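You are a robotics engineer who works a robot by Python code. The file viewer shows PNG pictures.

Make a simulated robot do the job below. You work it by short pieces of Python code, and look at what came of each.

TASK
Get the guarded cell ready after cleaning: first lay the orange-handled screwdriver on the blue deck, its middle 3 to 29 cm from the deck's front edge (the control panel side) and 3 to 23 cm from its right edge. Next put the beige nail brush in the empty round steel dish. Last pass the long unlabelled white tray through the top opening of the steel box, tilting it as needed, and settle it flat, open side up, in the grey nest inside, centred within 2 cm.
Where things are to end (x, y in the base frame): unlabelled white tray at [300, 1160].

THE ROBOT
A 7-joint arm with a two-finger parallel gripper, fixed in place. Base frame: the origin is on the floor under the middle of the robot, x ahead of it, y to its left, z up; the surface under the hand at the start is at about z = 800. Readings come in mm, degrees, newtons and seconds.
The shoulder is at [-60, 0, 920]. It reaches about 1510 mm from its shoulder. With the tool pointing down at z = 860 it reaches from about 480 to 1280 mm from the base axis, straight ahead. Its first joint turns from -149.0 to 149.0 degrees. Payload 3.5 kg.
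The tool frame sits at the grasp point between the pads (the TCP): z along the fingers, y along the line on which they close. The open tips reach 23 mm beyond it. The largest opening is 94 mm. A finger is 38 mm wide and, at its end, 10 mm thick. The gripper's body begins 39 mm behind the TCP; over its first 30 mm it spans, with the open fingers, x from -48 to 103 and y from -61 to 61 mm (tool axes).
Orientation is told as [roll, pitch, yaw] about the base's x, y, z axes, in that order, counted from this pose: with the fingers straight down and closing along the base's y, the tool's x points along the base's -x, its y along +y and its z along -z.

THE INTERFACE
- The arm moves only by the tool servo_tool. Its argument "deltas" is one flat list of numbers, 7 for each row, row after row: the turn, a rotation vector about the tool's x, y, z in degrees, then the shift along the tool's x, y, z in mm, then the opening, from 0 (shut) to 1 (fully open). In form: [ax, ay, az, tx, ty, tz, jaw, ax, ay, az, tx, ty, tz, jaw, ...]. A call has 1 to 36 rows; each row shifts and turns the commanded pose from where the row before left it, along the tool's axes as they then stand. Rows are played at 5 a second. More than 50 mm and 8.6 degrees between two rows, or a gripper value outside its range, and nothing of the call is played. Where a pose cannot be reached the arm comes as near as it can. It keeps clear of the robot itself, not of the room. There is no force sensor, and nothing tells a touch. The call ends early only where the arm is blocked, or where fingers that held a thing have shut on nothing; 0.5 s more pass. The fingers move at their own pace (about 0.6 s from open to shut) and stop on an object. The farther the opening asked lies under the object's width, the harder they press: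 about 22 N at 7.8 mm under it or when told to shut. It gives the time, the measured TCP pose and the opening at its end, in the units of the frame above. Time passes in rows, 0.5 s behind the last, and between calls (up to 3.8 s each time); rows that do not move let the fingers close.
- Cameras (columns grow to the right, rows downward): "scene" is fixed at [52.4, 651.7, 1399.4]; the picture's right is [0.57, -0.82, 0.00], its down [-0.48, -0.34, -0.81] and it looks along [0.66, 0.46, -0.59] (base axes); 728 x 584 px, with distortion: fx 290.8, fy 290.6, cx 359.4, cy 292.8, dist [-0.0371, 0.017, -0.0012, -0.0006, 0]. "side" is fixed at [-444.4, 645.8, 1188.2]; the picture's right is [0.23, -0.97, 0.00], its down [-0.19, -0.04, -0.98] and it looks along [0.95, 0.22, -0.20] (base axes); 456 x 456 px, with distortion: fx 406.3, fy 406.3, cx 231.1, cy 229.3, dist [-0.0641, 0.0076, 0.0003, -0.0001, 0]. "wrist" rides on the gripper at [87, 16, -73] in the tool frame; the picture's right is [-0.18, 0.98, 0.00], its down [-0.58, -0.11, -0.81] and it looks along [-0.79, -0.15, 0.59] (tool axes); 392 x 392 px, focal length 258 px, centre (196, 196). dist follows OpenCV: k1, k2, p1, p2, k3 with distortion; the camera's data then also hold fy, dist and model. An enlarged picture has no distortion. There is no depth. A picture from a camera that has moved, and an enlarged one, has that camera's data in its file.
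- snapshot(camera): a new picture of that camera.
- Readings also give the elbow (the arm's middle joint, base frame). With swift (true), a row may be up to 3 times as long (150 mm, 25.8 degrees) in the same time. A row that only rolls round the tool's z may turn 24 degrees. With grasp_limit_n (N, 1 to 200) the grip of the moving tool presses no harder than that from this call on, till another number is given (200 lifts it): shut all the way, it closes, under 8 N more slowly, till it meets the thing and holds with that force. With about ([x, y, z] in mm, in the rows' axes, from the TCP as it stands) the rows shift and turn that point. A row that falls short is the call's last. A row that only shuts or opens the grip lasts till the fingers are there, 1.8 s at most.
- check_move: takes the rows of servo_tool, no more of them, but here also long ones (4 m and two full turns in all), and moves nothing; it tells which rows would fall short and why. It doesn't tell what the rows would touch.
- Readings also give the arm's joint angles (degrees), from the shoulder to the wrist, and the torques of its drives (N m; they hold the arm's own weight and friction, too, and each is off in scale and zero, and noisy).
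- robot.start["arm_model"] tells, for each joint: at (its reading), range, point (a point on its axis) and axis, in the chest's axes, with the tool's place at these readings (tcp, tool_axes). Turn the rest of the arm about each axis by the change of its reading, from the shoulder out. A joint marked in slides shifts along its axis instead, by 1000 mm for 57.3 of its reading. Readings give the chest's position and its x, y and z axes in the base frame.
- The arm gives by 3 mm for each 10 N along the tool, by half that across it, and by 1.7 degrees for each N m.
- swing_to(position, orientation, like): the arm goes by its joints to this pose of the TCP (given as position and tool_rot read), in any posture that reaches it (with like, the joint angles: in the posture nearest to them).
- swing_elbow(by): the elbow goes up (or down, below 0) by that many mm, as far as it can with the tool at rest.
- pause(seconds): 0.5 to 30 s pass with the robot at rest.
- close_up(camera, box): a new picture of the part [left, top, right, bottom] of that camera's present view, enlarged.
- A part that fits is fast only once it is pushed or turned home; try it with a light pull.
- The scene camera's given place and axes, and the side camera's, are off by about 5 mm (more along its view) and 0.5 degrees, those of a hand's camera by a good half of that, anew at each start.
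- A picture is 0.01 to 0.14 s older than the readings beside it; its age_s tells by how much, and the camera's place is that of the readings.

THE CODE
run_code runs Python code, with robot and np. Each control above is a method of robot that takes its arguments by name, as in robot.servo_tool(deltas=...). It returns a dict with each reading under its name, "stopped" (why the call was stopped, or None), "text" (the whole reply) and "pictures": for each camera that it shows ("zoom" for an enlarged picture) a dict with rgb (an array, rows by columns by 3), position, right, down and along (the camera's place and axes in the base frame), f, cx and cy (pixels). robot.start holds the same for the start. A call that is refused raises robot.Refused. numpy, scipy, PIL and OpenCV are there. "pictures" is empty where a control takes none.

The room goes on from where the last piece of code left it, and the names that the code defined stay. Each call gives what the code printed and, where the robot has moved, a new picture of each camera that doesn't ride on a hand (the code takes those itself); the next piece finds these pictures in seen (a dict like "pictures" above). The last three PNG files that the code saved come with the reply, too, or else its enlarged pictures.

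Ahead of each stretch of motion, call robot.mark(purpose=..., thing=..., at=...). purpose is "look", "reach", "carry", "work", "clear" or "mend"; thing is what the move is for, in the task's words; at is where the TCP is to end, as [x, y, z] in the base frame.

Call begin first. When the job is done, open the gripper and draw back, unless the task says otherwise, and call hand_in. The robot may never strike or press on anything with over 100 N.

Request:
begin()

```text
The code runs in /workdir/runs/start0.
t: 0.0
position: [522.7, 733.0, 1102.3]
tool_rot: [0.0, 0.0, 0.1]
width: 94.2
joint angles: [-51.4, 110.8, 16.1, 10.2, 0.0, -110.7, 51.3]
joint torques: [-2.7, 36.29, 12.97, 13.06, 0.09, 0.2, 0.17]
elbow: [465.6, 657.3, 1238.2]
chest position: [-59.6, 1.8, 919.4]
chest axes: [[1.0, 0.0004, 0.0003], [-0.0004, 1.0, -0.0014], [-0.0003, 0.0014, 1.0]]
at 0 s; pictures: scene, side
```

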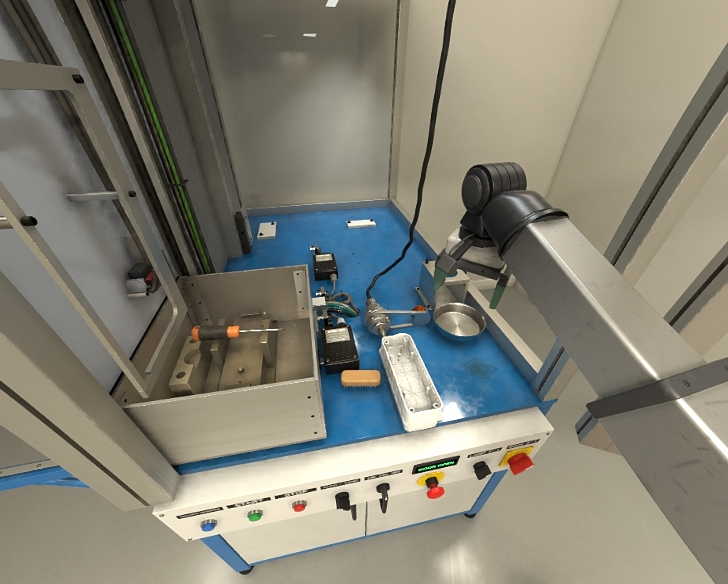

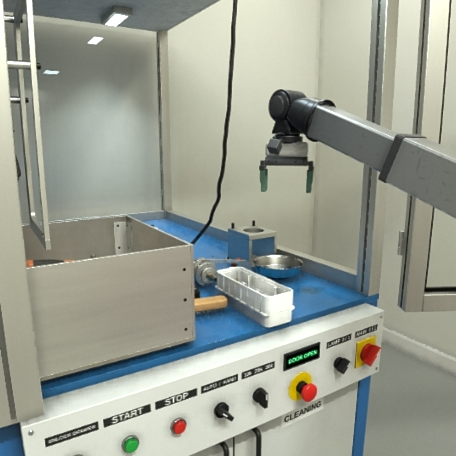

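```python
s=robot.start
print({k:v for k,v in s.items() if k not in('pictures',)})
for k,p in s['pictures'].items():
    print(k,{a:b for a,b in p.items() if a!='rgb'})
from PIL import Image
def save(p,n): Image.fromarray(p['rgb']).save(n)
z1=robot.close_up(camera='scene',box=[110,240,350,480])['pictures']
print(z1.keys(), z1['zoom']['rgb'].shape,{a:b for a,b in z1['zoom'].items() if a!='rgb'})
z1=z1['zoom']
z2=robot.close_up(camera='scene',box=[320,240,560,480])['pictures']['zoom']
w0=robot.snapshot(camera='wrist')['pictures']['wrist']
save(z1,'a.png');save(z2,'b.png');save(w0,'c.png')
```

```text
{'stopped': None, 'text': 't: 0.0\nposition: [522.7, 733.0, 1102.3]\ntool_rot: [0.0, 0.0, 0.1]\nwidth: 94.2\njoint angles: [-51.4, 110.8, 16.1, 10.2, 0.0, -110.7, 51.3]\njoint torques: [-2.7, 36.29, 12.97, 13.06, 0.09, 0.2, 0.17]\nelbow: [465.6, 657.3, 1238.2]\nchest position: [-59.6, 1.8, 919.4]\nchest axes: [[1.0, 0.0004, 0.0003], [-0.0004, 1.0, -0.0014], [-0.0003, 0.0014, 1.0]]', 't': 0.0, 'position': [522.7, 733.0, 1102.3], 'tool_rot': [0.0, 0.0, 0.1], 'width': 94.2, 'joint angles': [-51.4, 110.8, 16.1, 10.2, 0.0, -110.7, 51.3], 'joint torques': [-2.7, 36.29, 12.97, 13.06, 0.09, 0.2, 0.17], 'elbow': [465.6, 657.3, 1238.2], 'chest position': [-59.6, 1.8, 919.4], 'chest axes': [[1.0, 0.0004, 0.0003], [-0.0004, 1.0, -0.0014], [-0.0003, 0.0014, 1.0]], 'arm_model': {'at': [-51.42, 110.83, 16.13, 10.23, -0.04, -110.72, 51.31], 'range': [[-147.0, 147.0], [38.0, 138.0], [0.0, 23.0], [0.0, 23.0], [-164.0, 164.0], [-115.0, 115.0], [-172.0, 172.0]], 'point': [[0.3, -1.1, -129.1], [0.3, -1.3, 0.9], [409.3, 510.9, 251.0], [525.0, 655.9, 321.8], [525.0, 655.9, 321.8], [583.3, 728.9, 357.4], [583.4, 729.0, 292.4]], 'axis': [[-0.0003, 0.0014, -1.0], [0.7817, -0.6236, -0.0012], [0.583, 0.7301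, 0.3565], [0.583, 0.7301, 0.3565], [0.583, 0.7301, 0.3565], [0.7816, -0.6238, -0.0005], [0.0014, 0.0025, -1.0]], 'slides': [False, False, True, True, False, False, False], 'tcp': [583.6, 729.3, 185.4], 'tool_axes': [[-1.0, -0.0017, -0.0014], [-0.0017, 1.0, 0.0025], [0.0014, 0.0025, -1.0]]}}
scene {'position': array([  52.4,  651.7, 1399.4]), 'right': array([ 0.5715, -0.8206,  0.    ]), 'down': array([-0.4826, -0.3361, -0.8088]), 'along': array([ 0.6637,  0.4622, -0.588 ]), 'f': 290.8, 'cx': 359.4, 'cy': 292.8, 'fy': 290.6, 'dist': array([-0.0371,  0.017 , -0.0012, -0.0006,  0.    ]), 'model': 'radial', 'age_s': 0.102}
wrist {'position': array([ 434.3,  748.7, 1174.8]), 'right': array([1.822e-01, 9.833e-01, 1.000e-04]), 'down': array([ 0.5797, -0.1075,  0.8078]), 'along': array([ 0.7943, -0.1471, -0.5896]), 'f': 257.7, 'cx': 196.0, 'cy': 196.0, 'age_s': 0.097}
side {'position': array([-444.4,  645.8, 1188.2]), 'right': array([ 0.2256, -0.9742,  0.    ]), 'down': array([-0.1934, -0.0448, -0.9801]), 'along': array([ 0.9548,  0.2211, -0.1985]), 'f': 406.3, 'cx': 231.1, 'cy': 229.3, 'fy': 406.3, 'dist': array([-0.0641,  0.0076,  0.0003, -0.0001,  0.    ]), 'model': 'radial', 'age_s': 0.101}
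dict_keys(['zoom']) (581, 728, 3) {'position': array([  52.4,  651.7, 1399.4]), 'right': array([ 0.5715, -0.8206,  0.    ]), 'down': array([-0.4826, -0.3361, -0.8088]), 'along': array([ 0.6637,  0.4622, -0.588 ]), 'f': 689.4, 'cx': 676.5, 'cy': 126.7, 'age_s': 0.102}
at 0 s; pictures: a.png, b.png, c.png
```

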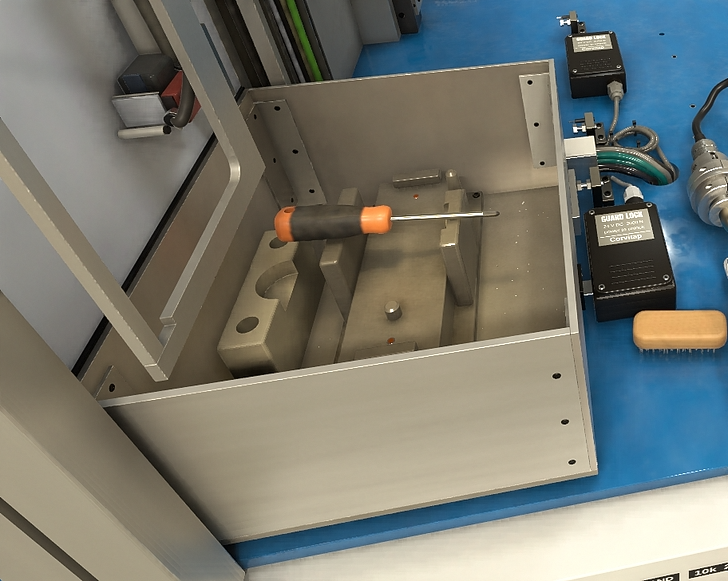

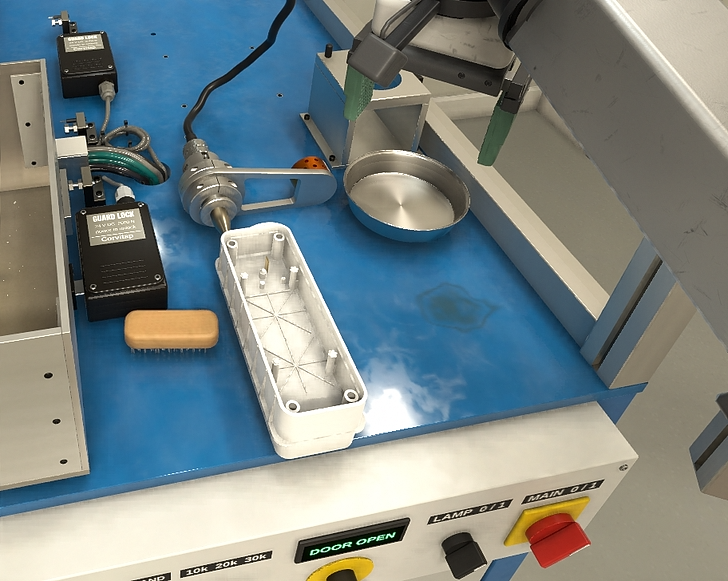

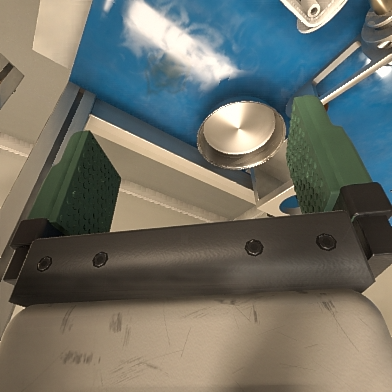

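```python
import cv2
from PIL import ImageDraw
def ray(p,uv):
    u,v=uv
    if 'dist' in p:
        K=np.array([[p['f'],0,p['cx']],[0,p.get('fy',p['f']),p['cy']],[0,0,1]])
        x,y=cv2.undistortPoints(np.array([[[u,v]]],float),K,np.array(p['dist']))[0,0]
    else: x,y=(u-p['cx'])/p['f'],(v-p['cy'])/p['f']
    d=x*np.array(p['right'])+y*np.array(p['down'])+np.array(p['along'])
    return np.array(p['position'],float),d/np.linalg.norm(d)
def onz(p,uv,z):
    o,d=ray(p,uv); return o+d*(z-o[2])/d[2]
def tri(*obs):
    A=np.zeros((3,3));b=np.zeros(3);rs=[]
    for p,uv in obs:
        o,d=ray(p,uv);M=np.eye(3)-np.outer(d,d);A+=M;b+=M@o;rs.append((o,M))
    X=np.linalg.solve(A,b)
    return X.round(1),[round(float(np.linalg.norm(M@(X-o))),1) for o,M in rs]
def proj(p,X):
    X=np.atleast_2d(np.array(X,float))-p['position']
    c=np.stack([X@p['right'],X@p['down'],X@p['along']],1)
    if 'dist' in p:
        K=np.array([[p['f'],0,p['cx']],[0,p.get('fy',p['f']),p['cy']],[0,0,1]])
        return cv2.projectPoints(c,np.zeros(3),np.zeros(3),K,np.array(p['dist']))[0][:,0]
    return np.stack([p['f']*c[:,0]/c[:,2]+p['cx'],p['f']*c[:,1]/c[:,2]+p['cy']],1)
def cu(cam,box): return robot.close_up(camera=cam,box=box)['pictures']['zoom']
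sc0=s['pictures']['scene'];sd0=s['pictures']['side']
z3=cu('side',[0,190,210,400]);z4=cu('side',[180,190,390,400])
save(z3,'a.png');save(z4,'b.png')
z5=cu('side',[0,0,228,228]);save(z5,'c.png')
print(z3['rgb'].shape)
```

```text
(456, 456, 3)
at 0 s; pictures: a.png, b.png, c.png
```

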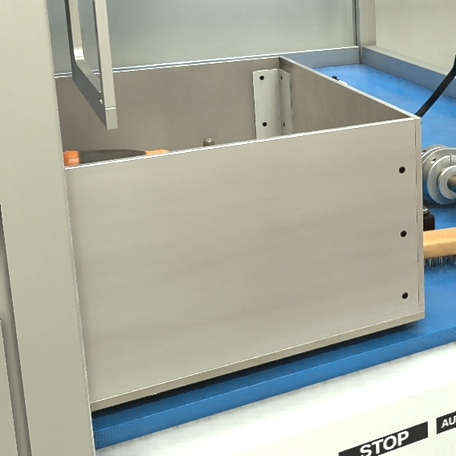

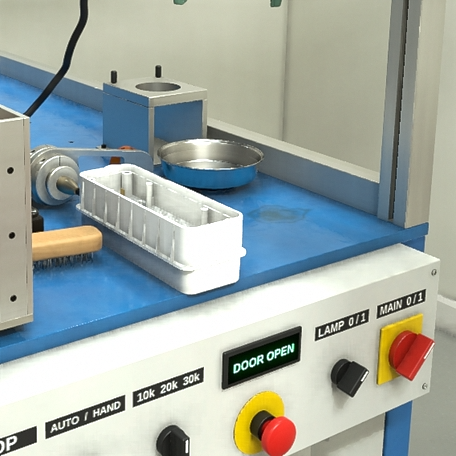

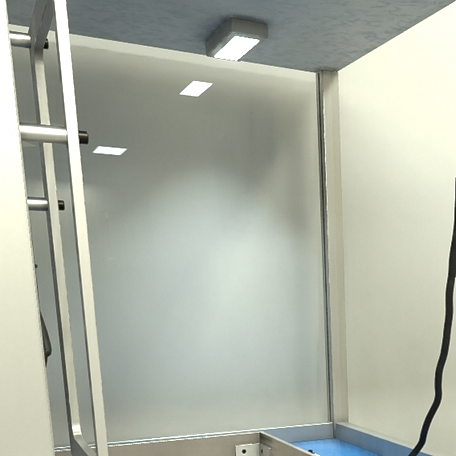

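```python
print('box FR top',tri((z1,(577,329)),(z3,(419,118))))
print('box BR top',tri((z1,(553,60)),(z3,(281,55))))
print('box FR bot',tri((z1,(597,474)),(z3,(424,319))))
print('hole1',tri((z1,(556.5,376)),(z3,(402,170))))
print('hole2',tri((z1,(564.5,421.5)),(z3,(403.5,234))))
print('hole3',tri((z1,(571.5,462)),(z3,(405,296))))
print('deck FR corner',tri((z2,(646,383)),(z4,(428,224))))
print('panel screw',tri((z2,(624,467)),(z4,(433.5,272))))
print('pin',tri((z2,(329,46)),(z4,(114,72))))
print('dish ctr',tri((z2,(404,203)),(w0,(240,127))))
print('sd handle end',tri((z1,(283,212)),(z3,(72,152))))
z6=cu('scene',[160,290,300,402]);save(z6,'a.png')
z7=cu('scene',[325,320,465,440]);save(z7,'b.png')
z8=cu('side',[185,245,305,335]);save(z8,'c.png')
```

```text
box FR top (array([ 261. ,  882.1, 1007.8]), [1.6, 1.6])
box BR top (array([ 516.1, 1145.3, 1012.2]), [4.1, 4.1])
box FR bot (array([261. , 881.1, 813.9]), [1.4, 1.4])
hole1 (array([245.5, 893.4, 963.1]), [1.9, 1.9])
hole2 (array([246.2, 893.9, 902.7]), [1.7, 1.7])
hole3 (array([246.4, 894. , 842.3]), [1.6, 1.6])
deck FR corner (array([643.9, 492.7, 802.5]), [2.7, 2.7])
panel screw (array([561.5, 493.3, 773.6]), [1.6, 1.6])
pin (array([846.5, 938.9, 940.3]), [0.6, 0.6])
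dish ctr (array([703.3, 768.1, 851.7]), [0.5, 0.5])
sd handle end (array([ 228.7, 1219.8,  962.6]), [2.4, 2.4])
at 0 s; pictures: a.png, b.png, c.png
```

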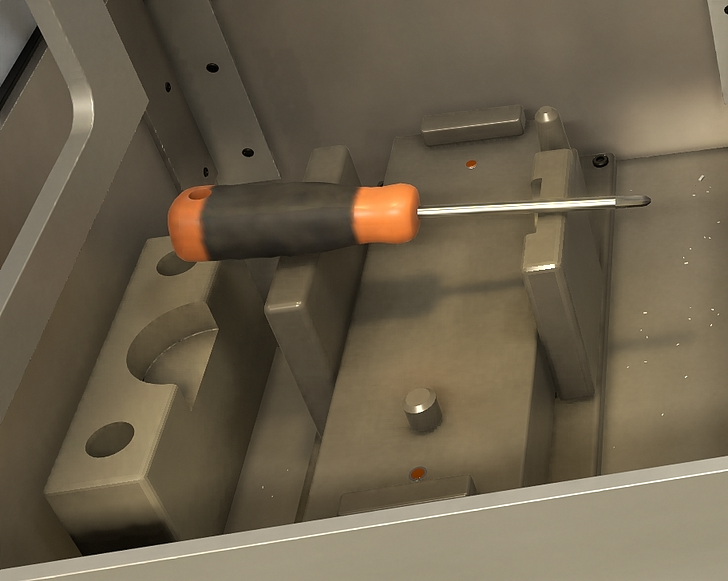

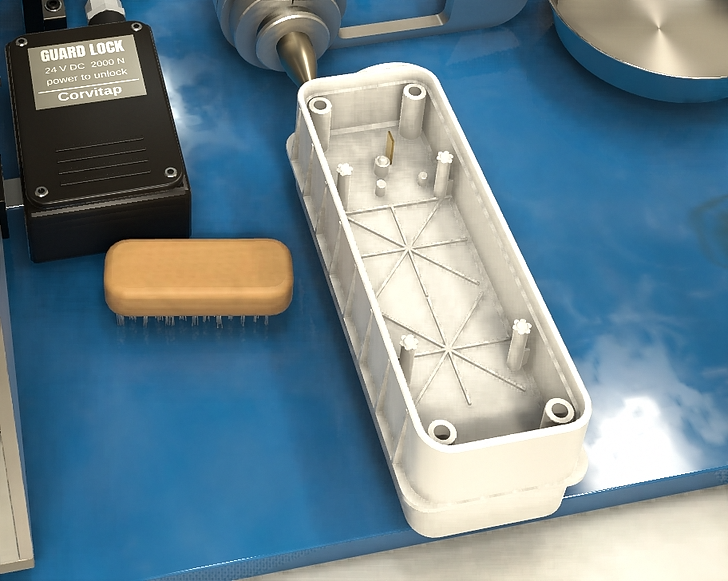

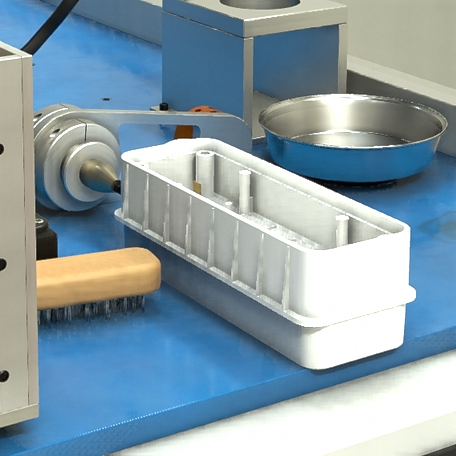

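```python
print('deck front edge',[onz(z1,uv,800).round(0) for uv in [(240,567),(600,497),(727,473)]],[onz(z2,uv,800).round(0) for uv in [(0,511),(270,462),(400,434),(646,383)]])
print('box top', [onz(z1,uv,1008).round(0) for uv in [(577,329),(553,60),(100,402),(248,89)]])
print('tray post BR',tri((z7,(414,92)),(z8,(205,153))))
print('tray pin BR',tri((z7,(444,157)),(z8,(245,172))))
print('tray pin FR',tri((z7,(521,326)),(z8,(342,217))))
print('tray brass',tri((z7,(390,133)),(z8,(196,182))))
print('nozzle',tri((z7,(309,80)),(z8,(115,184))))
print('nest pin',tri((z6,(546,111)),(z3,(208.5,139))))
z9=cu('scene',[415,270,555,420]);save(z9,'a.png')
z10=cu('side',[20,235,120,300]);save(z10,'b.png')
z11=cu('scene',[0,0,364,400]);save(z11,'c.png')
```

```text
deck front edge [array([  49., 1068.,  800.]), array([252., 870., 800.]), array([332., 792., 800.])] [array([199., 925., 800.]), array([366., 760., 800.]), array([457., 674., 800.]), array([646., 495., 800.])]
box top [array([ 261.,  880., 1008.]), array([ 519., 1144., 1008.]), array([  49., 1087., 1008.]), array([ 293., 1365., 1008.])]
tray post BR (array([550. , 854.6, 872.8]), [0.2, 0.2])
tray pin BR (array([519. , 821.1, 871.5]), [0.1, 0.1])
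tray pin FR (array([449.3, 748.1, 870.1]), [0.2, 0.2])
tray brass (array([529.4, 856.5, 858.5]), [0.2, 0.2])
nozzle (array([550.8, 918.8, 845.2]), [0.7, 0.7])
nest pin (array([ 370.8, 1162.9,  941.4]), [3.1, 3.1])
at 0 s; pictures: a.png, b.png, c.png
```

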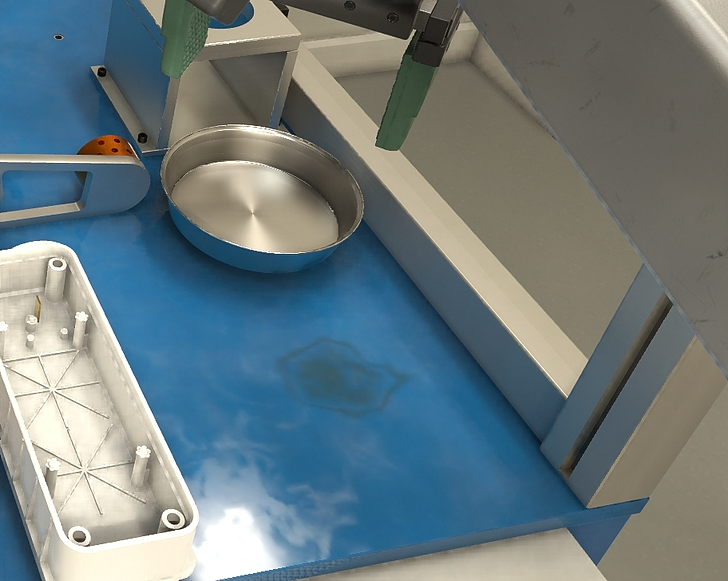

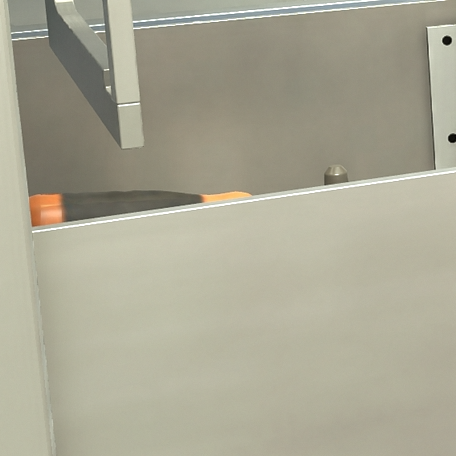

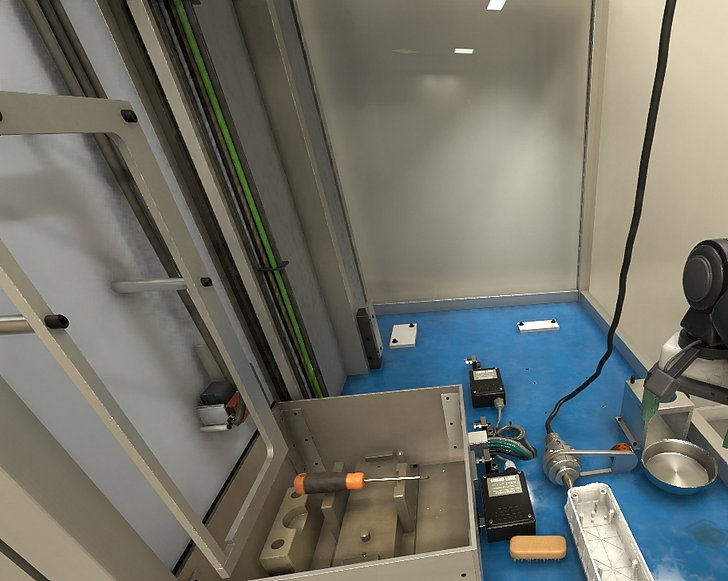

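```python
TH=np.radians(46.0)
A_=np.array([np.cos(TH),np.sin(TH),0]);B_=np.array([-np.sin(TH),np.cos(TH),0]);Z_=np.array([0,0,1.])
RC=np.stack([A_,B_,Z_],1)
def C(X): return (np.array(X,float)@RC).round(1)
def W(c): return np.array(c,float)@RC.T
def rect(p,z,ar,br,sc=2.0,step=50,name=None):
    H=int((ar[1]-ar[0])*sc);Wd=int((br[1]-br[0])*sc)
    aa=ar[1]-np.arange(H)/sc;bb=br[1]-np.arange(Wd)/sc
    AA,BB=np.meshgrid(aa,bb,indexing='ij')
    P=W(np.stack([AA.ravel(),BB.ravel(),np.full(AA.size,z)],1))
    uv=proj(p,P).astype(np.float32).reshape(H,Wd,2)
    im=Image.fromarray(cv2.remap(p['rgb'],uv[...,0],uv[...,1],cv2.INTER_CUBIC))
    d=ImageDraw.Draw(im,'RGBA')
    for a in range(int(np.ceil(ar[0]/step))*step,ar[1],step):
        y=(ar[1]-a)*sc;d.line([0,y,Wd,y],fill=(255,255,0,90));d.text((2,y),str(a),fill=(255,0,0,255))
    for b in range(int(np.ceil(br[0]/step))*step,br[1],step):
        x=(br[1]-b)*sc;d.line([x,0,x,H],fill=(255,255,0,90));d.text((x+2,2),str(b),fill=(255,0,0,255))
    if name: im.save(name)
    return im
print('target',C([300,1160,0]))
print('box',[C(onz(z1,uv,1008)) for uv in [(577,329),(553,60),(100,402),(248,89)]])
print('deck',[C(onz(z2,uv,800)) for uv in [(0,511),(270,462),(400,434),(646,383)]])
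print('rail foot',[C(onz(z9,uv,800)) for uv in [(366,224),(541,448),(587,507),(648,497)]])
print('tcp',C(s['position']))
for nm,o in [('sd o/b',((z6,(208,187)),(z10,(61,194)))),('sd b/o',((z6,(360,186)),(z10,(200,195)))),('pin',((z6,(546,110)),(z10,(336,165)))),('lid corner',((z1,(167,379)),(z10,(143,147)))),('lid corner2',((z1,(155,381)),(z10,(121,149)))),('bolt',((z11,(62,321)),(z5,(87,137)))),('bolt2',((z11,(209,282)),(z5,(64,205)))),('bolt3',((z11,(133,117)),(z5,(47,42))))]:
    X,e=tri(*o);print(nm,C(X),e)
zz=cu('scene',[110,200,570,480])
rect(zz,800,(760,1400),(-160,400),1.4,name='a.png')
rect(z7,872,(770,1080),(120,340),3,step=20,name='b.png')
rect(z6,935,(850,1200),(440,760),2.5,step=20,name='c.png')
```

```text
target [1042.8  590.     0. ]
box [array([ 814.4,  423.8, 1008. ]), array([1183.9,  421.5, 1008. ]), array([ 816.6,  719.9, 1008. ]), array([1185.6,  736.9, 1008. ])]
deck [array([804.1, 499.4, 800. ]), array([800.4, 264.6, 800. ]), array([802.4, 139.5, 800. ]), array([ 804.7, -121. ,  800. ])]
rail foot [array([1059.9,  -85.6,  800. ]), array([849.3, -82.3, 800. ]), array([806.7, -81.6, 800. ]), array([ 805.5, -123. ,  800. ])]
tcp [ 890.4  133.2 1102.3]
sd o/b [1043.8  676.5  961. ] [2.7, 2.7]
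sd b/o [1044.1  616.6  950.9] [3.2, 3.2]
pin [1091.9  540.6  944. ] [3.4, 3.4]
lid corner [ 809.3  672.7 1032.4] [3.7, 3.7]
lid corner2 [ 809.4  679.6 1032.4] [3.9, 3.9]
bolt [ 813.5  666.8 1301.2] [5.1, 5.1]
bolt2 [ 994.3  664.3 1271.5] [4.9, 4.9]
bolt3 [ 994.9  665.5 1409.5] [6.4, 6.4]
at 0 s; pictures: a.png, b.png, c.png
```

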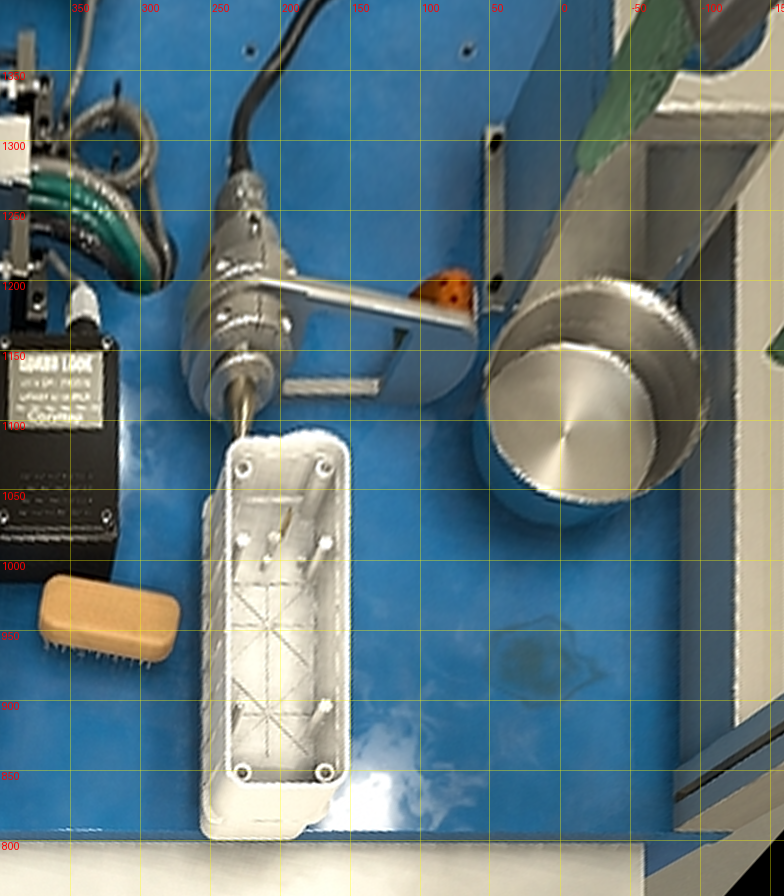

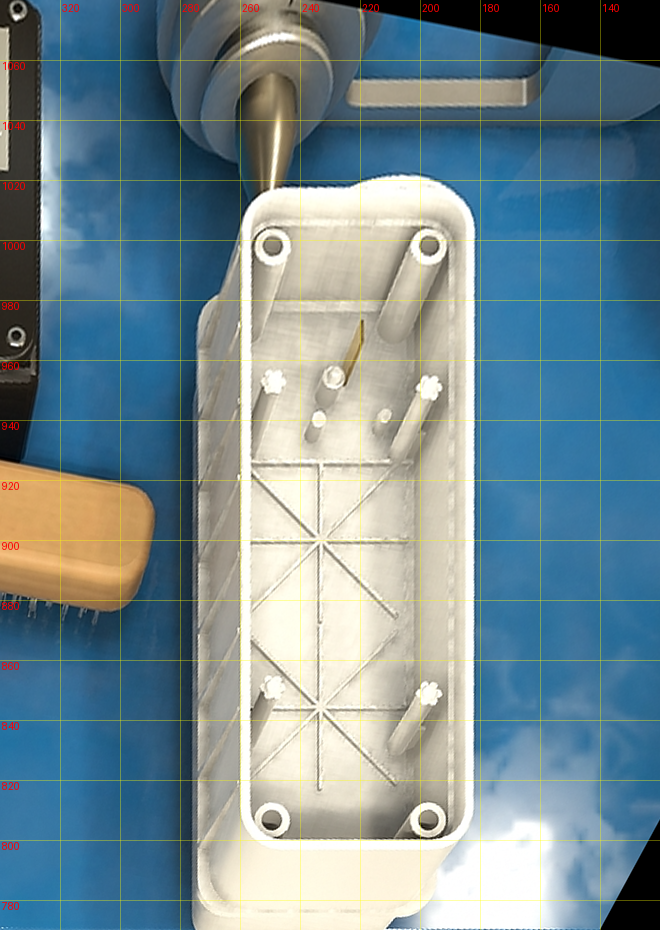

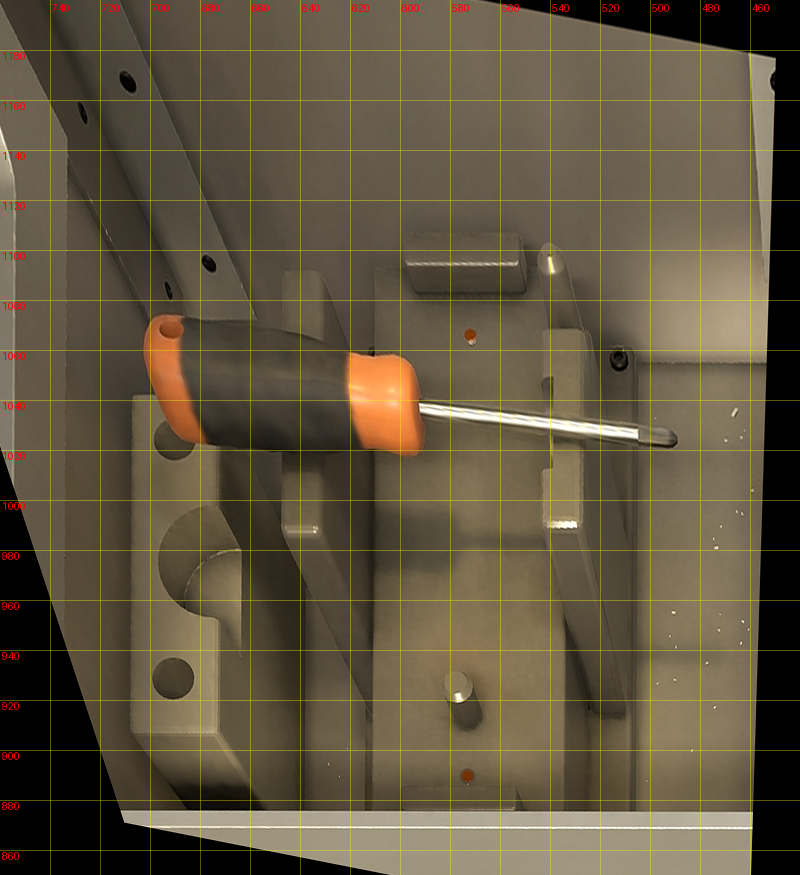

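```python
g1=cu('side',[235,80,355,200]);g2=cu('scene',[410,150,610,320])
def rectplane(p,O,U,V,ur,vr,sc=2,step=20,name=None):
    H=int((vr[1]-vr[0])*sc);Wd=int((ur[1]-ur[0])*sc)
    vv=vr[1]-np.arange(H)/sc;uu=ur[0]+np.arange(Wd)/sc
    VV,UU=np.meshgrid(vv,uu,indexing='ij')
    P=np.array(O)+UU.reshape(-1,1)*np.array(U)+VV.reshape(-1,1)*np.array(V)
    uv=proj(p,P).astype(np.float32).reshape(H,Wd,2)
    im=Image.fromarray(cv2.remap(p['rgb'],uv[...,0],uv[...,1],cv2.INTER_CUBIC))
    d=ImageDraw.Draw(im,'RGBA')
    for a in range(int(np.ceil(vr[0]/step))*step,vr[1],step):
        y=(vr[1]-a)*sc;d.line([0,y,Wd,y],fill=(255,255,0,80));d.text((2,y),str(a),fill=(255,0,0,255))
    for b in range(int(np.ceil(ur[0]/step))*step,ur[1],step):
        x=(b-ur[0])*sc;d.line([x,0,x,H],fill=(255,255,0,80));d.text((x+2,2),str(b),fill=(255,0,0,255))
    if name: im.save(name)
    return im
rectplane(g1,s['position'],[0,-1,0],[0,0,1],(-140,160),(-50,270),2.5,name='a.png')
save(g2,'b.png')
# frame plane
rectplane(z11,W([0,672,0]),A_,Z_,(760,1200),(940,1460),1.6,name='c.png')
```

```text
at 0 s; pictures: a.png, b.png, c.png
```

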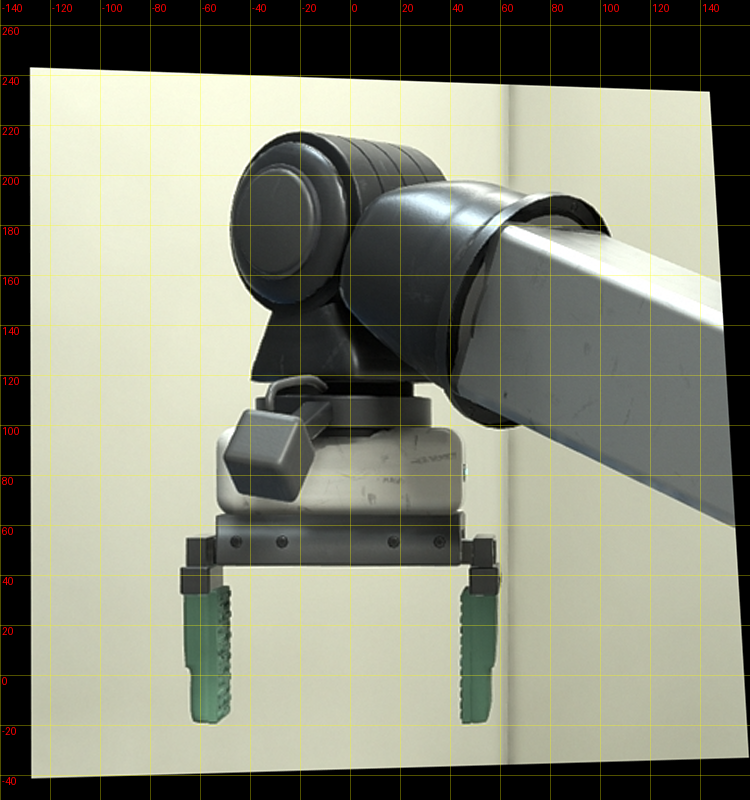

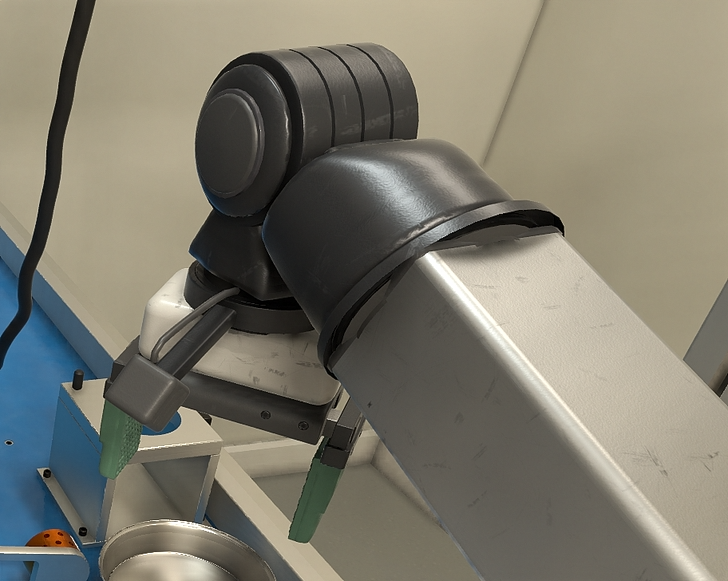

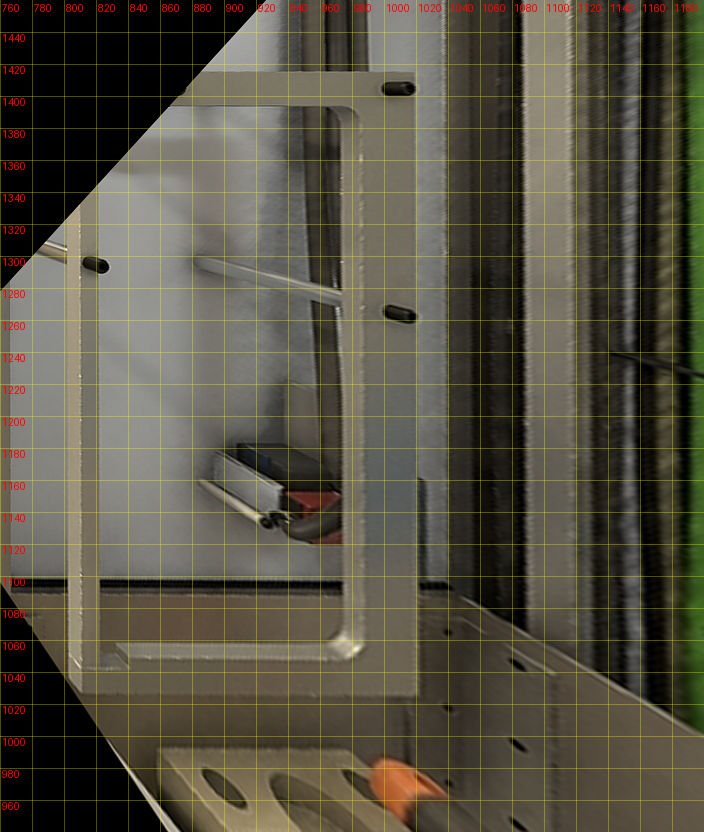

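```python
from scipy.spatial.transform import Rotation as Ro, Slerp
from scipy.ndimage import gaussian_filter1d
R0=np.diag([-1.,1,-1])
def Rof(rpy): return Ro.from_euler('xyz',rpy,degrees=True).as_matrix()@R0
def Rcell(phi,leanb=0,leana=0):
    # phi: direction of tool x in cell axes (deg from +a); leanb/leana: wrist displaced towards +b/+a
    R=Ro.from_euler('z',46+phi-180,degrees=True).as_matrix()@R0
    return Ro.from_rotvec(np.radians(-leanb*A_+leana*B_)).as_matrix()@R
cur={'p':np.array(s['position'],float),'R':Rof(s['tool_rot']),'j':1.0}
def plan(wps,v=42,w=7.6,blend=25,minrows=3,ramp=3.0):
    # wps: (cell pos, R or None, jaw or None); rounded corners, eased timing
    P=[cur['p']];Rs=[cur['R']];J=[cur['j']]
    for p,R,j in wps:
        P.append(W(p));Rs.append(Rs[-1] if R is None else R);J.append(J[-1] if j is None else j)
    P=np.array(P);RR=Ro.from_matrix(np.array(Rs))
    seg=[max(np.linalg.norm(P[i+1]-P[i])/v,np.degrees((RR[i].inv()*RR[i+1]).magnitude())/w,1e-3) for i in range(len(P)-1)]
    T=np.r_[0,np.cumsum(seg)];N=2000;t=np.linspace(0,T[-1],N)
    Pd=np.stack([np.interp(t,T,P[:,k]) for k in range(3)],1);Jd=np.interp(t,T,J)
    Q=Slerp(T,RR)(np.clip(t,0,T[-1])).as_quat()
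    for i in range(1,N):
        if Q[i]@Q[i-1]<0:Q[i]*=-1
    sg=min(blend/v/T[-1]*N,N/5)
    def sm(X):
        E=np.r_[2*X[0]-X[:0:-1],X,2*X[-1]-X[-2::-1]]
        return gaussian_filter1d(E,sg,axis=0,truncate=2.5)[N-1:2*N-1]
    if len(wps)>1 and blend>0: Pd=sm(Pd);Q=sm(Q)
    n=max(minrows,int(np.ceil(T[-1]+ramp)))
    x=np.arange(n)+0.5;vel=np.minimum(1,np.minimum(x,n-x)/ramp);u=np.cumsum(vel)/vel.sum()
    idx=np.round(u*(N-1)).astype(int)
    return [(Pd[i],Ro.from_quat(Q[i]).as_matrix(),float(Jd[i])) for i in idx]
def rows(poses):
    p,R=cur['p'],cur['R'];out=[]
    for q,S,j in poses:
        out+=list(np.degrees(Ro.from_matrix(R.T@S).as_rotvec()))+list(R.T@(q-p))+[j];p,R=q,S
    return [float(x) for x in out]
def check(poses):
    r=robot.check_move(deltas=rows(poses));print(len(poses),'rows:',r['text']);return r
def go(poses,**kw):
    global last
    r=robot.servo_tool(deltas=rows(poses),**kw);last=r
    cur['p'],cur['R'],cur['j']=poses[-1]
    e=np.array(r['position'])-cur['p'];er=np.degrees(Ro.from_matrix(Rof(r['tool_rot'])@cur['R'].T).as_rotvec())
    print('t',r['t'],'stopped',r['stopped'],'cell',C(r['position']),'err',C(e),'roterr',C(er),'w',r['width'],'\n j',r['joint angles'],'tq',r['joint torques'])
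    if r['stopped']: print(r['text'])
    return r
# cable
sidepts=np.array([(235,0),(232,50),(229,100),(226,150),(219,185),(217,205),(208,225),(195,240)],float)
dense=np.concatenate([np.linspace(sidepts[i],sidepts[i+1],30) for i in range(len(sidepts)-1)])
for uv in [(451,10),(442,60),(434,110),(425,160),(418,205),(410,240),(395,263)]:
    best=min((tri((sc0,uv),(sd0,tuple(q))) for q in dense),key=lambda r:r[1][0]);print('cable',C(best[0]),best[1])
for z in (935,945,950): print(z,[C(onz(z6,uv,z)) for uv in [(170,224),(280,220),(385,214),(418,212),(650,201)]])
p1=plan([((985,470,1095),Rcell(-96,0),0.8)])
r=check(p1)
```

```text
cable [1099.1  149.1 1496.9] [0.7, 0.7]
cable [1107.9  148.9 1434.3] [0.2, 0.2]
cable [1114.4  149.8 1359.4] [0.3, 0.3]
cable [1118.9  153.9 1269. ] [0.0, 0.0]
cable [1154.5  143.  1160. ] [0.1, 0.1]
cable [1572.2  -14.6  855.5] [0.0, 0.0]
cable [1064.5  220.6 1058.7] [0.1, 0.1]
935 [array([1049.9,  699.6,  935. ]), array([1043.1,  651.9,  935. ]), array([1038.1,  606.3,  935. ]), array([1036.6,  591.9,  935. ]), array([1023.7,  489.3,  935. ])]
945 [array([1038.2,  693.5,  945. ]), array([1031.6,  646.8,  945. ]), array([1026.6,  602.2,  945. ]), array([1025.1,  588.1,  945. ]), array([1012.5,  487.7,  945. ])]
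950 [array([1032.3,  690.5,  950. ]), array([1025.8,  644.3,  950. ]), array([1020.9,  600.2,  950. ]), array([1019.4,  586.2,  950. ]), array([1006.9,  486.9,  950. ])]
21 rows: would fall short: row 9, 10, 11, 12, 13, 14, 15, 16, 17, 18, 19, 20 (row 9: the arm would meet the robot's body; short by 19.0 mm and 7.0 degrees; another posture of the arm reaches the last pose)
at 0 s; pictures: scene, side
```

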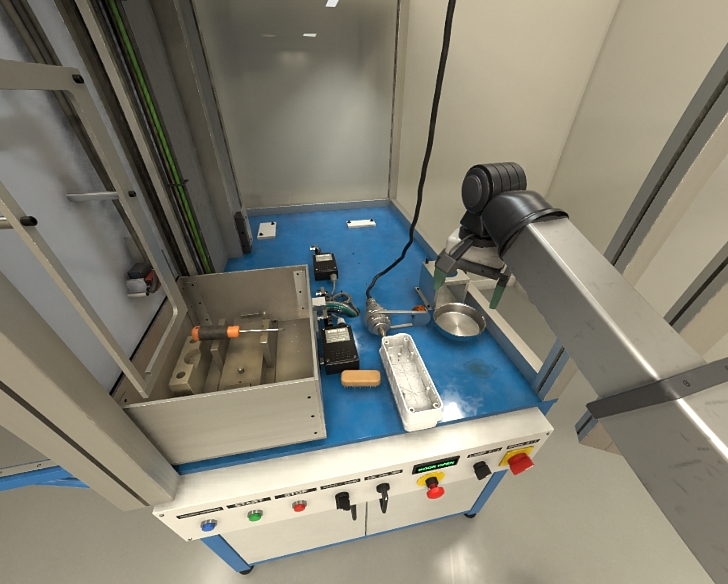

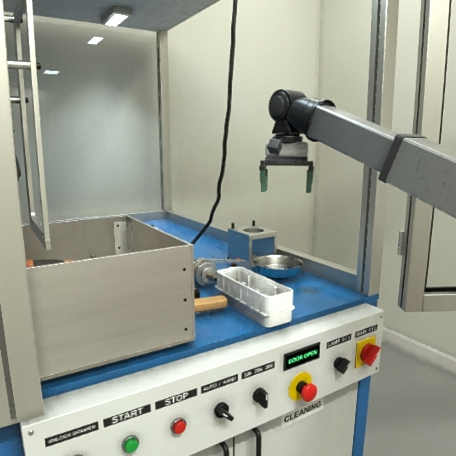

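```python
for la in (-5,-10,-15,-20,-25):
    p1=plan([((935,240,1085),Rcell(165,0,la),0.9),((975,370,1080),Rcell(225,0,la),0.8),((1000,470,1080),Rcell(-96,0),0.8)])
    print(la,end=' ');check(p1)
```

```text
-5 21 rows: every row is in reach
-10 21 rows: every row is in reach
-15 21 rows: every row is in reach
-20 22 rows: every row is in reach
-25 23 rows: every row is in reach
at 0 s; pictures: scene, side
```

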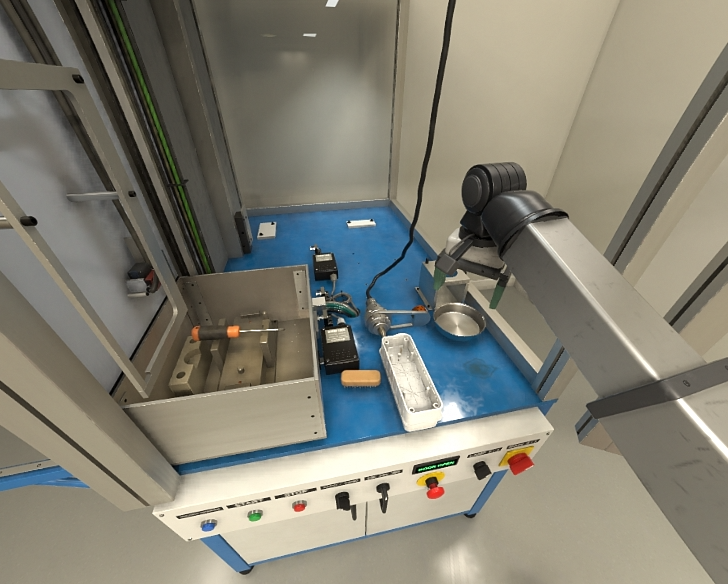

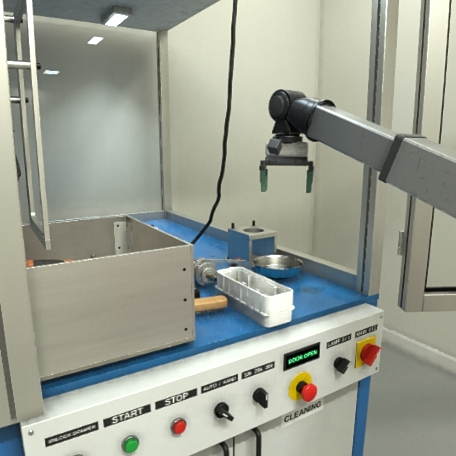

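```python
p1=plan([((935,240,1088),Rcell(165,0,-10),1),((980,390,1085),Rcell(225,0,-10),1),((1020,535,1065),Rcell(-96,0),1)])
r=check(p1)
if 'every row' in r['text']:
    robot.mark(purpose='reach',thing='orange-handled screwdriver',at=W([1025,608,945]).tolist())
    r=go(p1)
    w1=robot.snapshot(camera='wrist')['pictures']['wrist']
    w1z=cu('wrist',[70,0,320,200])
    print(w1z['rgb'].shape)
    def big(p,n,k=2): Image.fromarray(p['rgb']).resize((p['rgb'].shape[1]*k,p['rgb'].shape[0]*k),Image.LANCZOS).save(n)
    big(w1,'a.png');big(w1z,'b.png')
```

```text
21 rows: every row is in reach
t 5.3 stopped None cell [1020.3  533.3 1067.7] err [ 0.3 -1.7  2.7] roterr [-0.1 -0.1  0.2] w 94.2 
 j [-70.7, 105.4, 21.8, 16.6, -0.1, -105.3, -59.4] tq [-1.84, 43.75, 9.61, 11.14, 0.05, 0.16, 0.13]
(392, 392, 3)
at 5 s; pictures: scene, side, a.png, b.png
```

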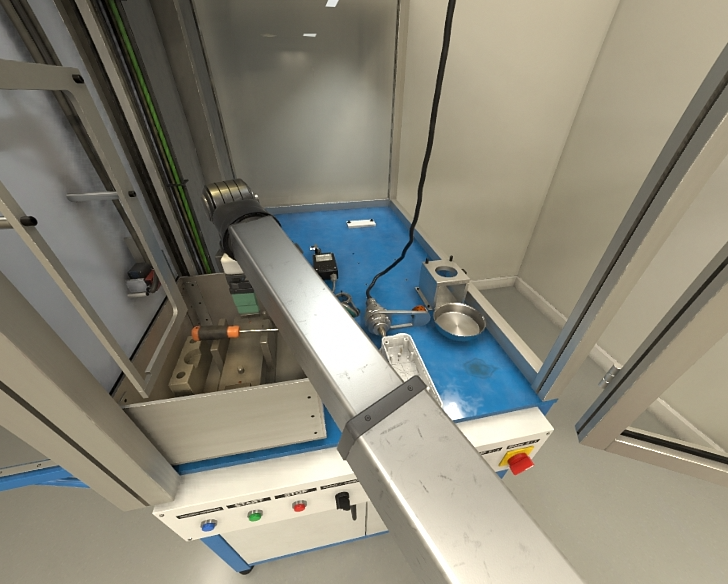

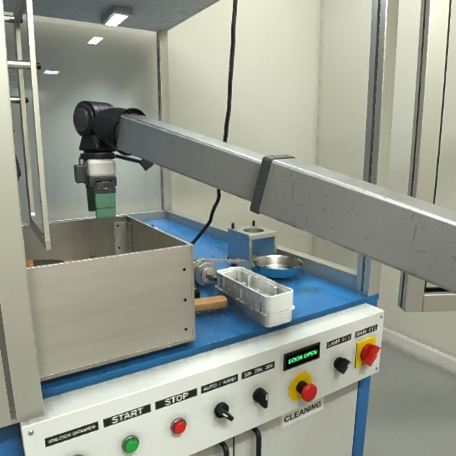

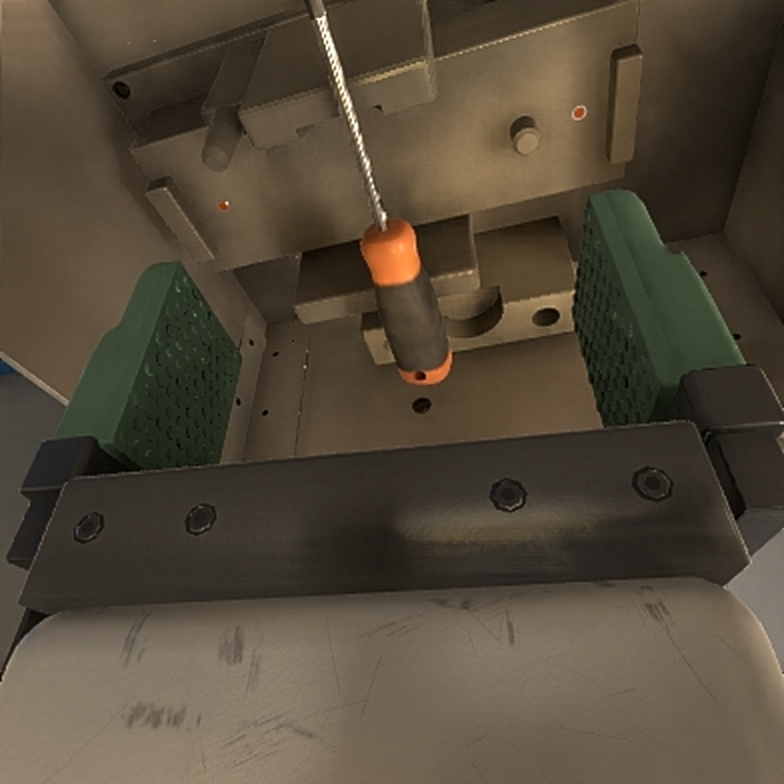

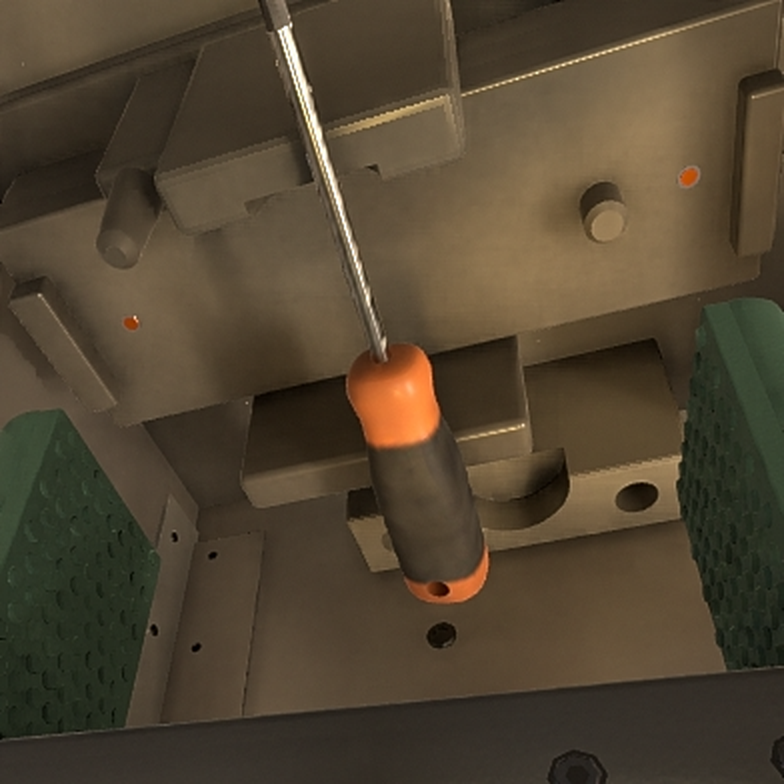

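```python
def h(uv): return ((uv[0]-0.5)/2,(uv[1]-0.5)/2)
F={'dot far':((471.5,163.5),(131,323)),'dot near':((418.5,473.5),(688.5,177)),'pin top':((420,398),(605,227)),'tall pin':((546,110),(117,254)),
'handle hole':((200,194),(438,589)),'shaft root':((418,212),(381,357)),'tip start':((615,202),(281,27)),
'Lup near in top':((304,306),(527,428)),'Lup near out top':((265,311),(531,452)),'Lup far in top':((346,146),(243,483)),'Lup far out top':((314,149),(252,507)),
'Rup near out top':((556,267),(450,95)),'Rup near in top':((524,270),(462,155)),'Rup far out top':((574,150),(159,182)),'Rup far in top':((536,153),(188,234)),
'far stop R front top':((520,119),(43,289)),'far stop R back top':((521,105),(13,297)),'far stop L front bot':((426,146),(118,403)),
'near stop R top':((471,476),(750,101)),'near stop L top':((342,494),(741,255)),'block hole':((110,439),(636,497)),'floor far L':((396,137),(118,427))}
for k,(a,b) in F.items():
    X,e=tri((z6,a),(w1z,h(b)));print(k,C(X),e)
print(C(w1z['position']),C(z6['position']))
r=robot.snapshot(camera='side');print(r['text'])
g3=cu('side',[50,90,190,230])
rectplane(g3,last['position'],-B_,Z_,(-100,160),(-50,240),2.8,name='a.png')
save(cu('scene',[170,240,310,380]),'b.png')
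```

```text
dot far [1141.7  593.2  872.6] [0.4, 0.4]
dot near [940.7 594.9 874.2] [1.5, 1.5]
pin top [969.  594.8 889.3] [1.9, 1.9]
tall pin [1099.8  540.4  935. ] [0.3, 0.3]
handle hole [1047.   681.4  953.6] [1.0, 1.0]
shaft root [1042.6  594.4  930.2] [0.6, 0.6]
tip start [1039.8  507.9  923. ] [0.6, 0.6]
Lup near in top [1003.8  640.6  920.7] [2.7, 2.7]
Lup near out top [1004.9  656.1  918.5] [1.1, 1.1]
Lup far in top [1111.7  640.1  919.2] [1.1, 1.1]
Lup far out top [1115.8  656.3  916.1] [0.7, 0.7]
Rup near out top [1006.1  533.5  919.4] [1.0, 1.0]
Rup near in top [1006.2  547.4  920.3] [1.2, 1.2]
Rup far out top [1084.6  530.3  920.9] [1.9, 1.9]
Rup far in top [1084.4  546.6  921.4] [0.4, 0.4]
far stop R front top [1156.2  566.   886.7] [0.2, 0.2]
far stop R back top [1168.6  566.3  886.2] [0.6, 0.6]
far stop L front bot [1165.1  621.7  872.1] [3.4, 3.4]
near stop R top [925.9 570.5 885.7] [2.5, 2.5]
near stop L top [926.5 620.  885.9] [1.2, 1.2]
block hole [966.8 716.1 894.7] [1.3, 1.3]
floor far L [1174.9  636.9  870.6] [0.8, 0.8]
[ 994.4  449.7 1141.3] [ 505.2  415.  1399.4]
taken
at 5 s; pictures: a.png, b.png
```

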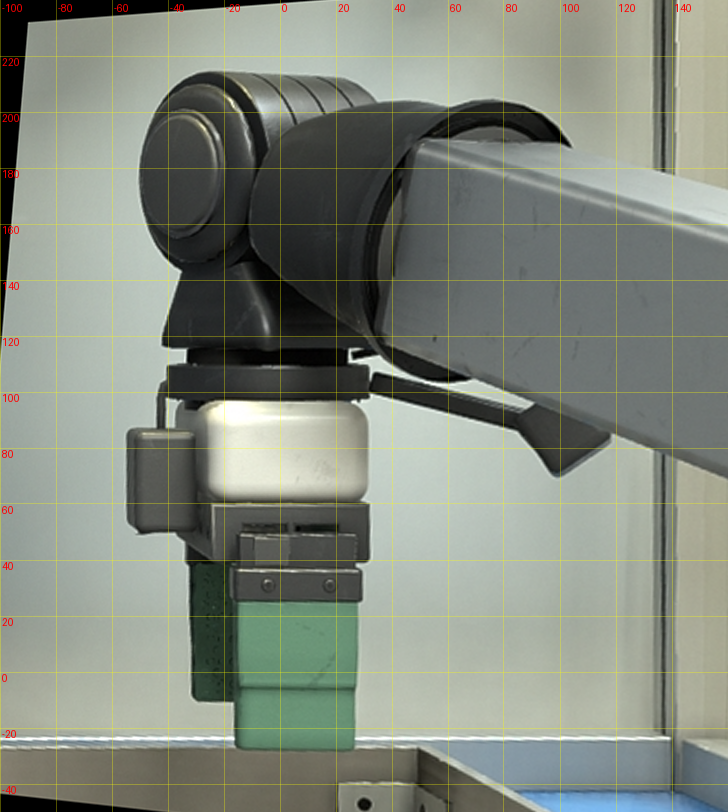

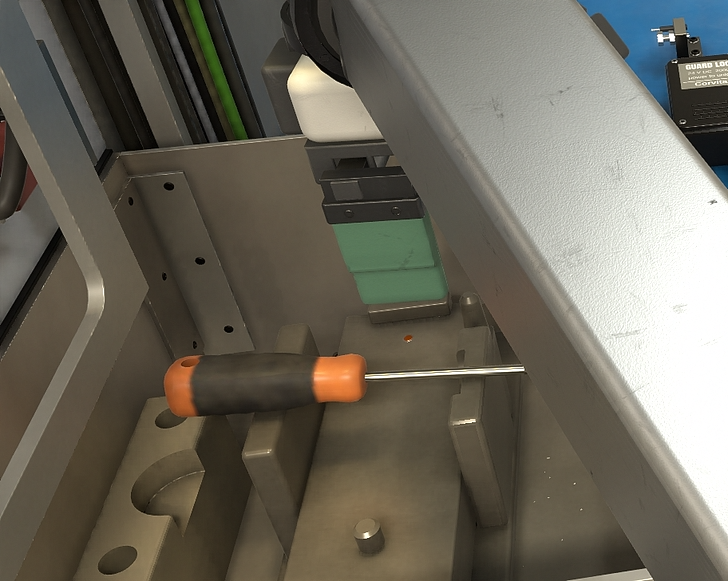

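```python
zs1=cu('scene',[170,240,310,380]);pose1=(np.array(last['position']),Rof(last['tool_rot']))
def T(pose,x): return pose[0]+np.array(x,float)@pose[1].T
print('tool y in cell',C(pose1[1][:,1]*100))
print(proj(zs1,T(pose1,[(-19,57,23),(19,57,23)])))
print(proj(g3,T(pose1,[(-19,57,23),(19,57,23),(-19,-47,23)])))
print(2*proj(w1,T(pose1,[(19,47,23),(19,-47,23),(-19,47,23),(-19,-47,23),(19,57,23),(19,-57,23)]))+.5)
print((w1['position']-pose1[0])@pose1[1])
def ov(p,pts,name,k=2,lines=None):
    im=Image.fromarray(p['rgb']).resize((int(p['rgb'].shape[1]*k),int(p['rgb'].shape[0]*k)),Image.LANCZOS);d=ImageDraw.Draw(im)
    if pts is not None and len(pts):
        for u,v in (proj(p,pts)+.5)*k-.5: d.ellipse([u-2,v-2,u+2,v+2],outline=(255,0,0))
    for L in lines or []:
        d.line([tuple(q) for q in (proj(p,L)+.5)*k-.5],fill=(255,0,255))
    im.save(name)
def fing(pose,w):
    return [T(pose,[(-19,sg*y,-23),(-19,sg*y,23),(19,sg*y,23),(19,sg*y,-23)]) for sg in(1,-1) for y in (w/2,w/2+10)]
ov(w1,None,'a.png',2,fing(pose1,94.2));ov(zs1,None,'b.png',1,fing(pose1,94.2));ov(g3,None,'c.png',2,fing(pose1,94.2))
```

```text
tool y in cell [-99.5  10.1  -0.2]
[[364.01515445 299.04821422]
 [447.72772158 294.0524327 ]]
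[[164.5398296  425.50365733]
 [226.14973415 420.56826859]
 [138.96671193 401.57831547]]
[[596.48055297 186.40039545]
 [174.73754354 255.27012709]
 [578.146454   316.03371738]
 [242.87448899 358.81627737]
 [648.10047715 177.97097221]
 [135.66837639 261.65003854]]
[ 85.8852496   17.22257067 -73.48038487]
at 5 s; pictures: a.png, b.png, c.png
```

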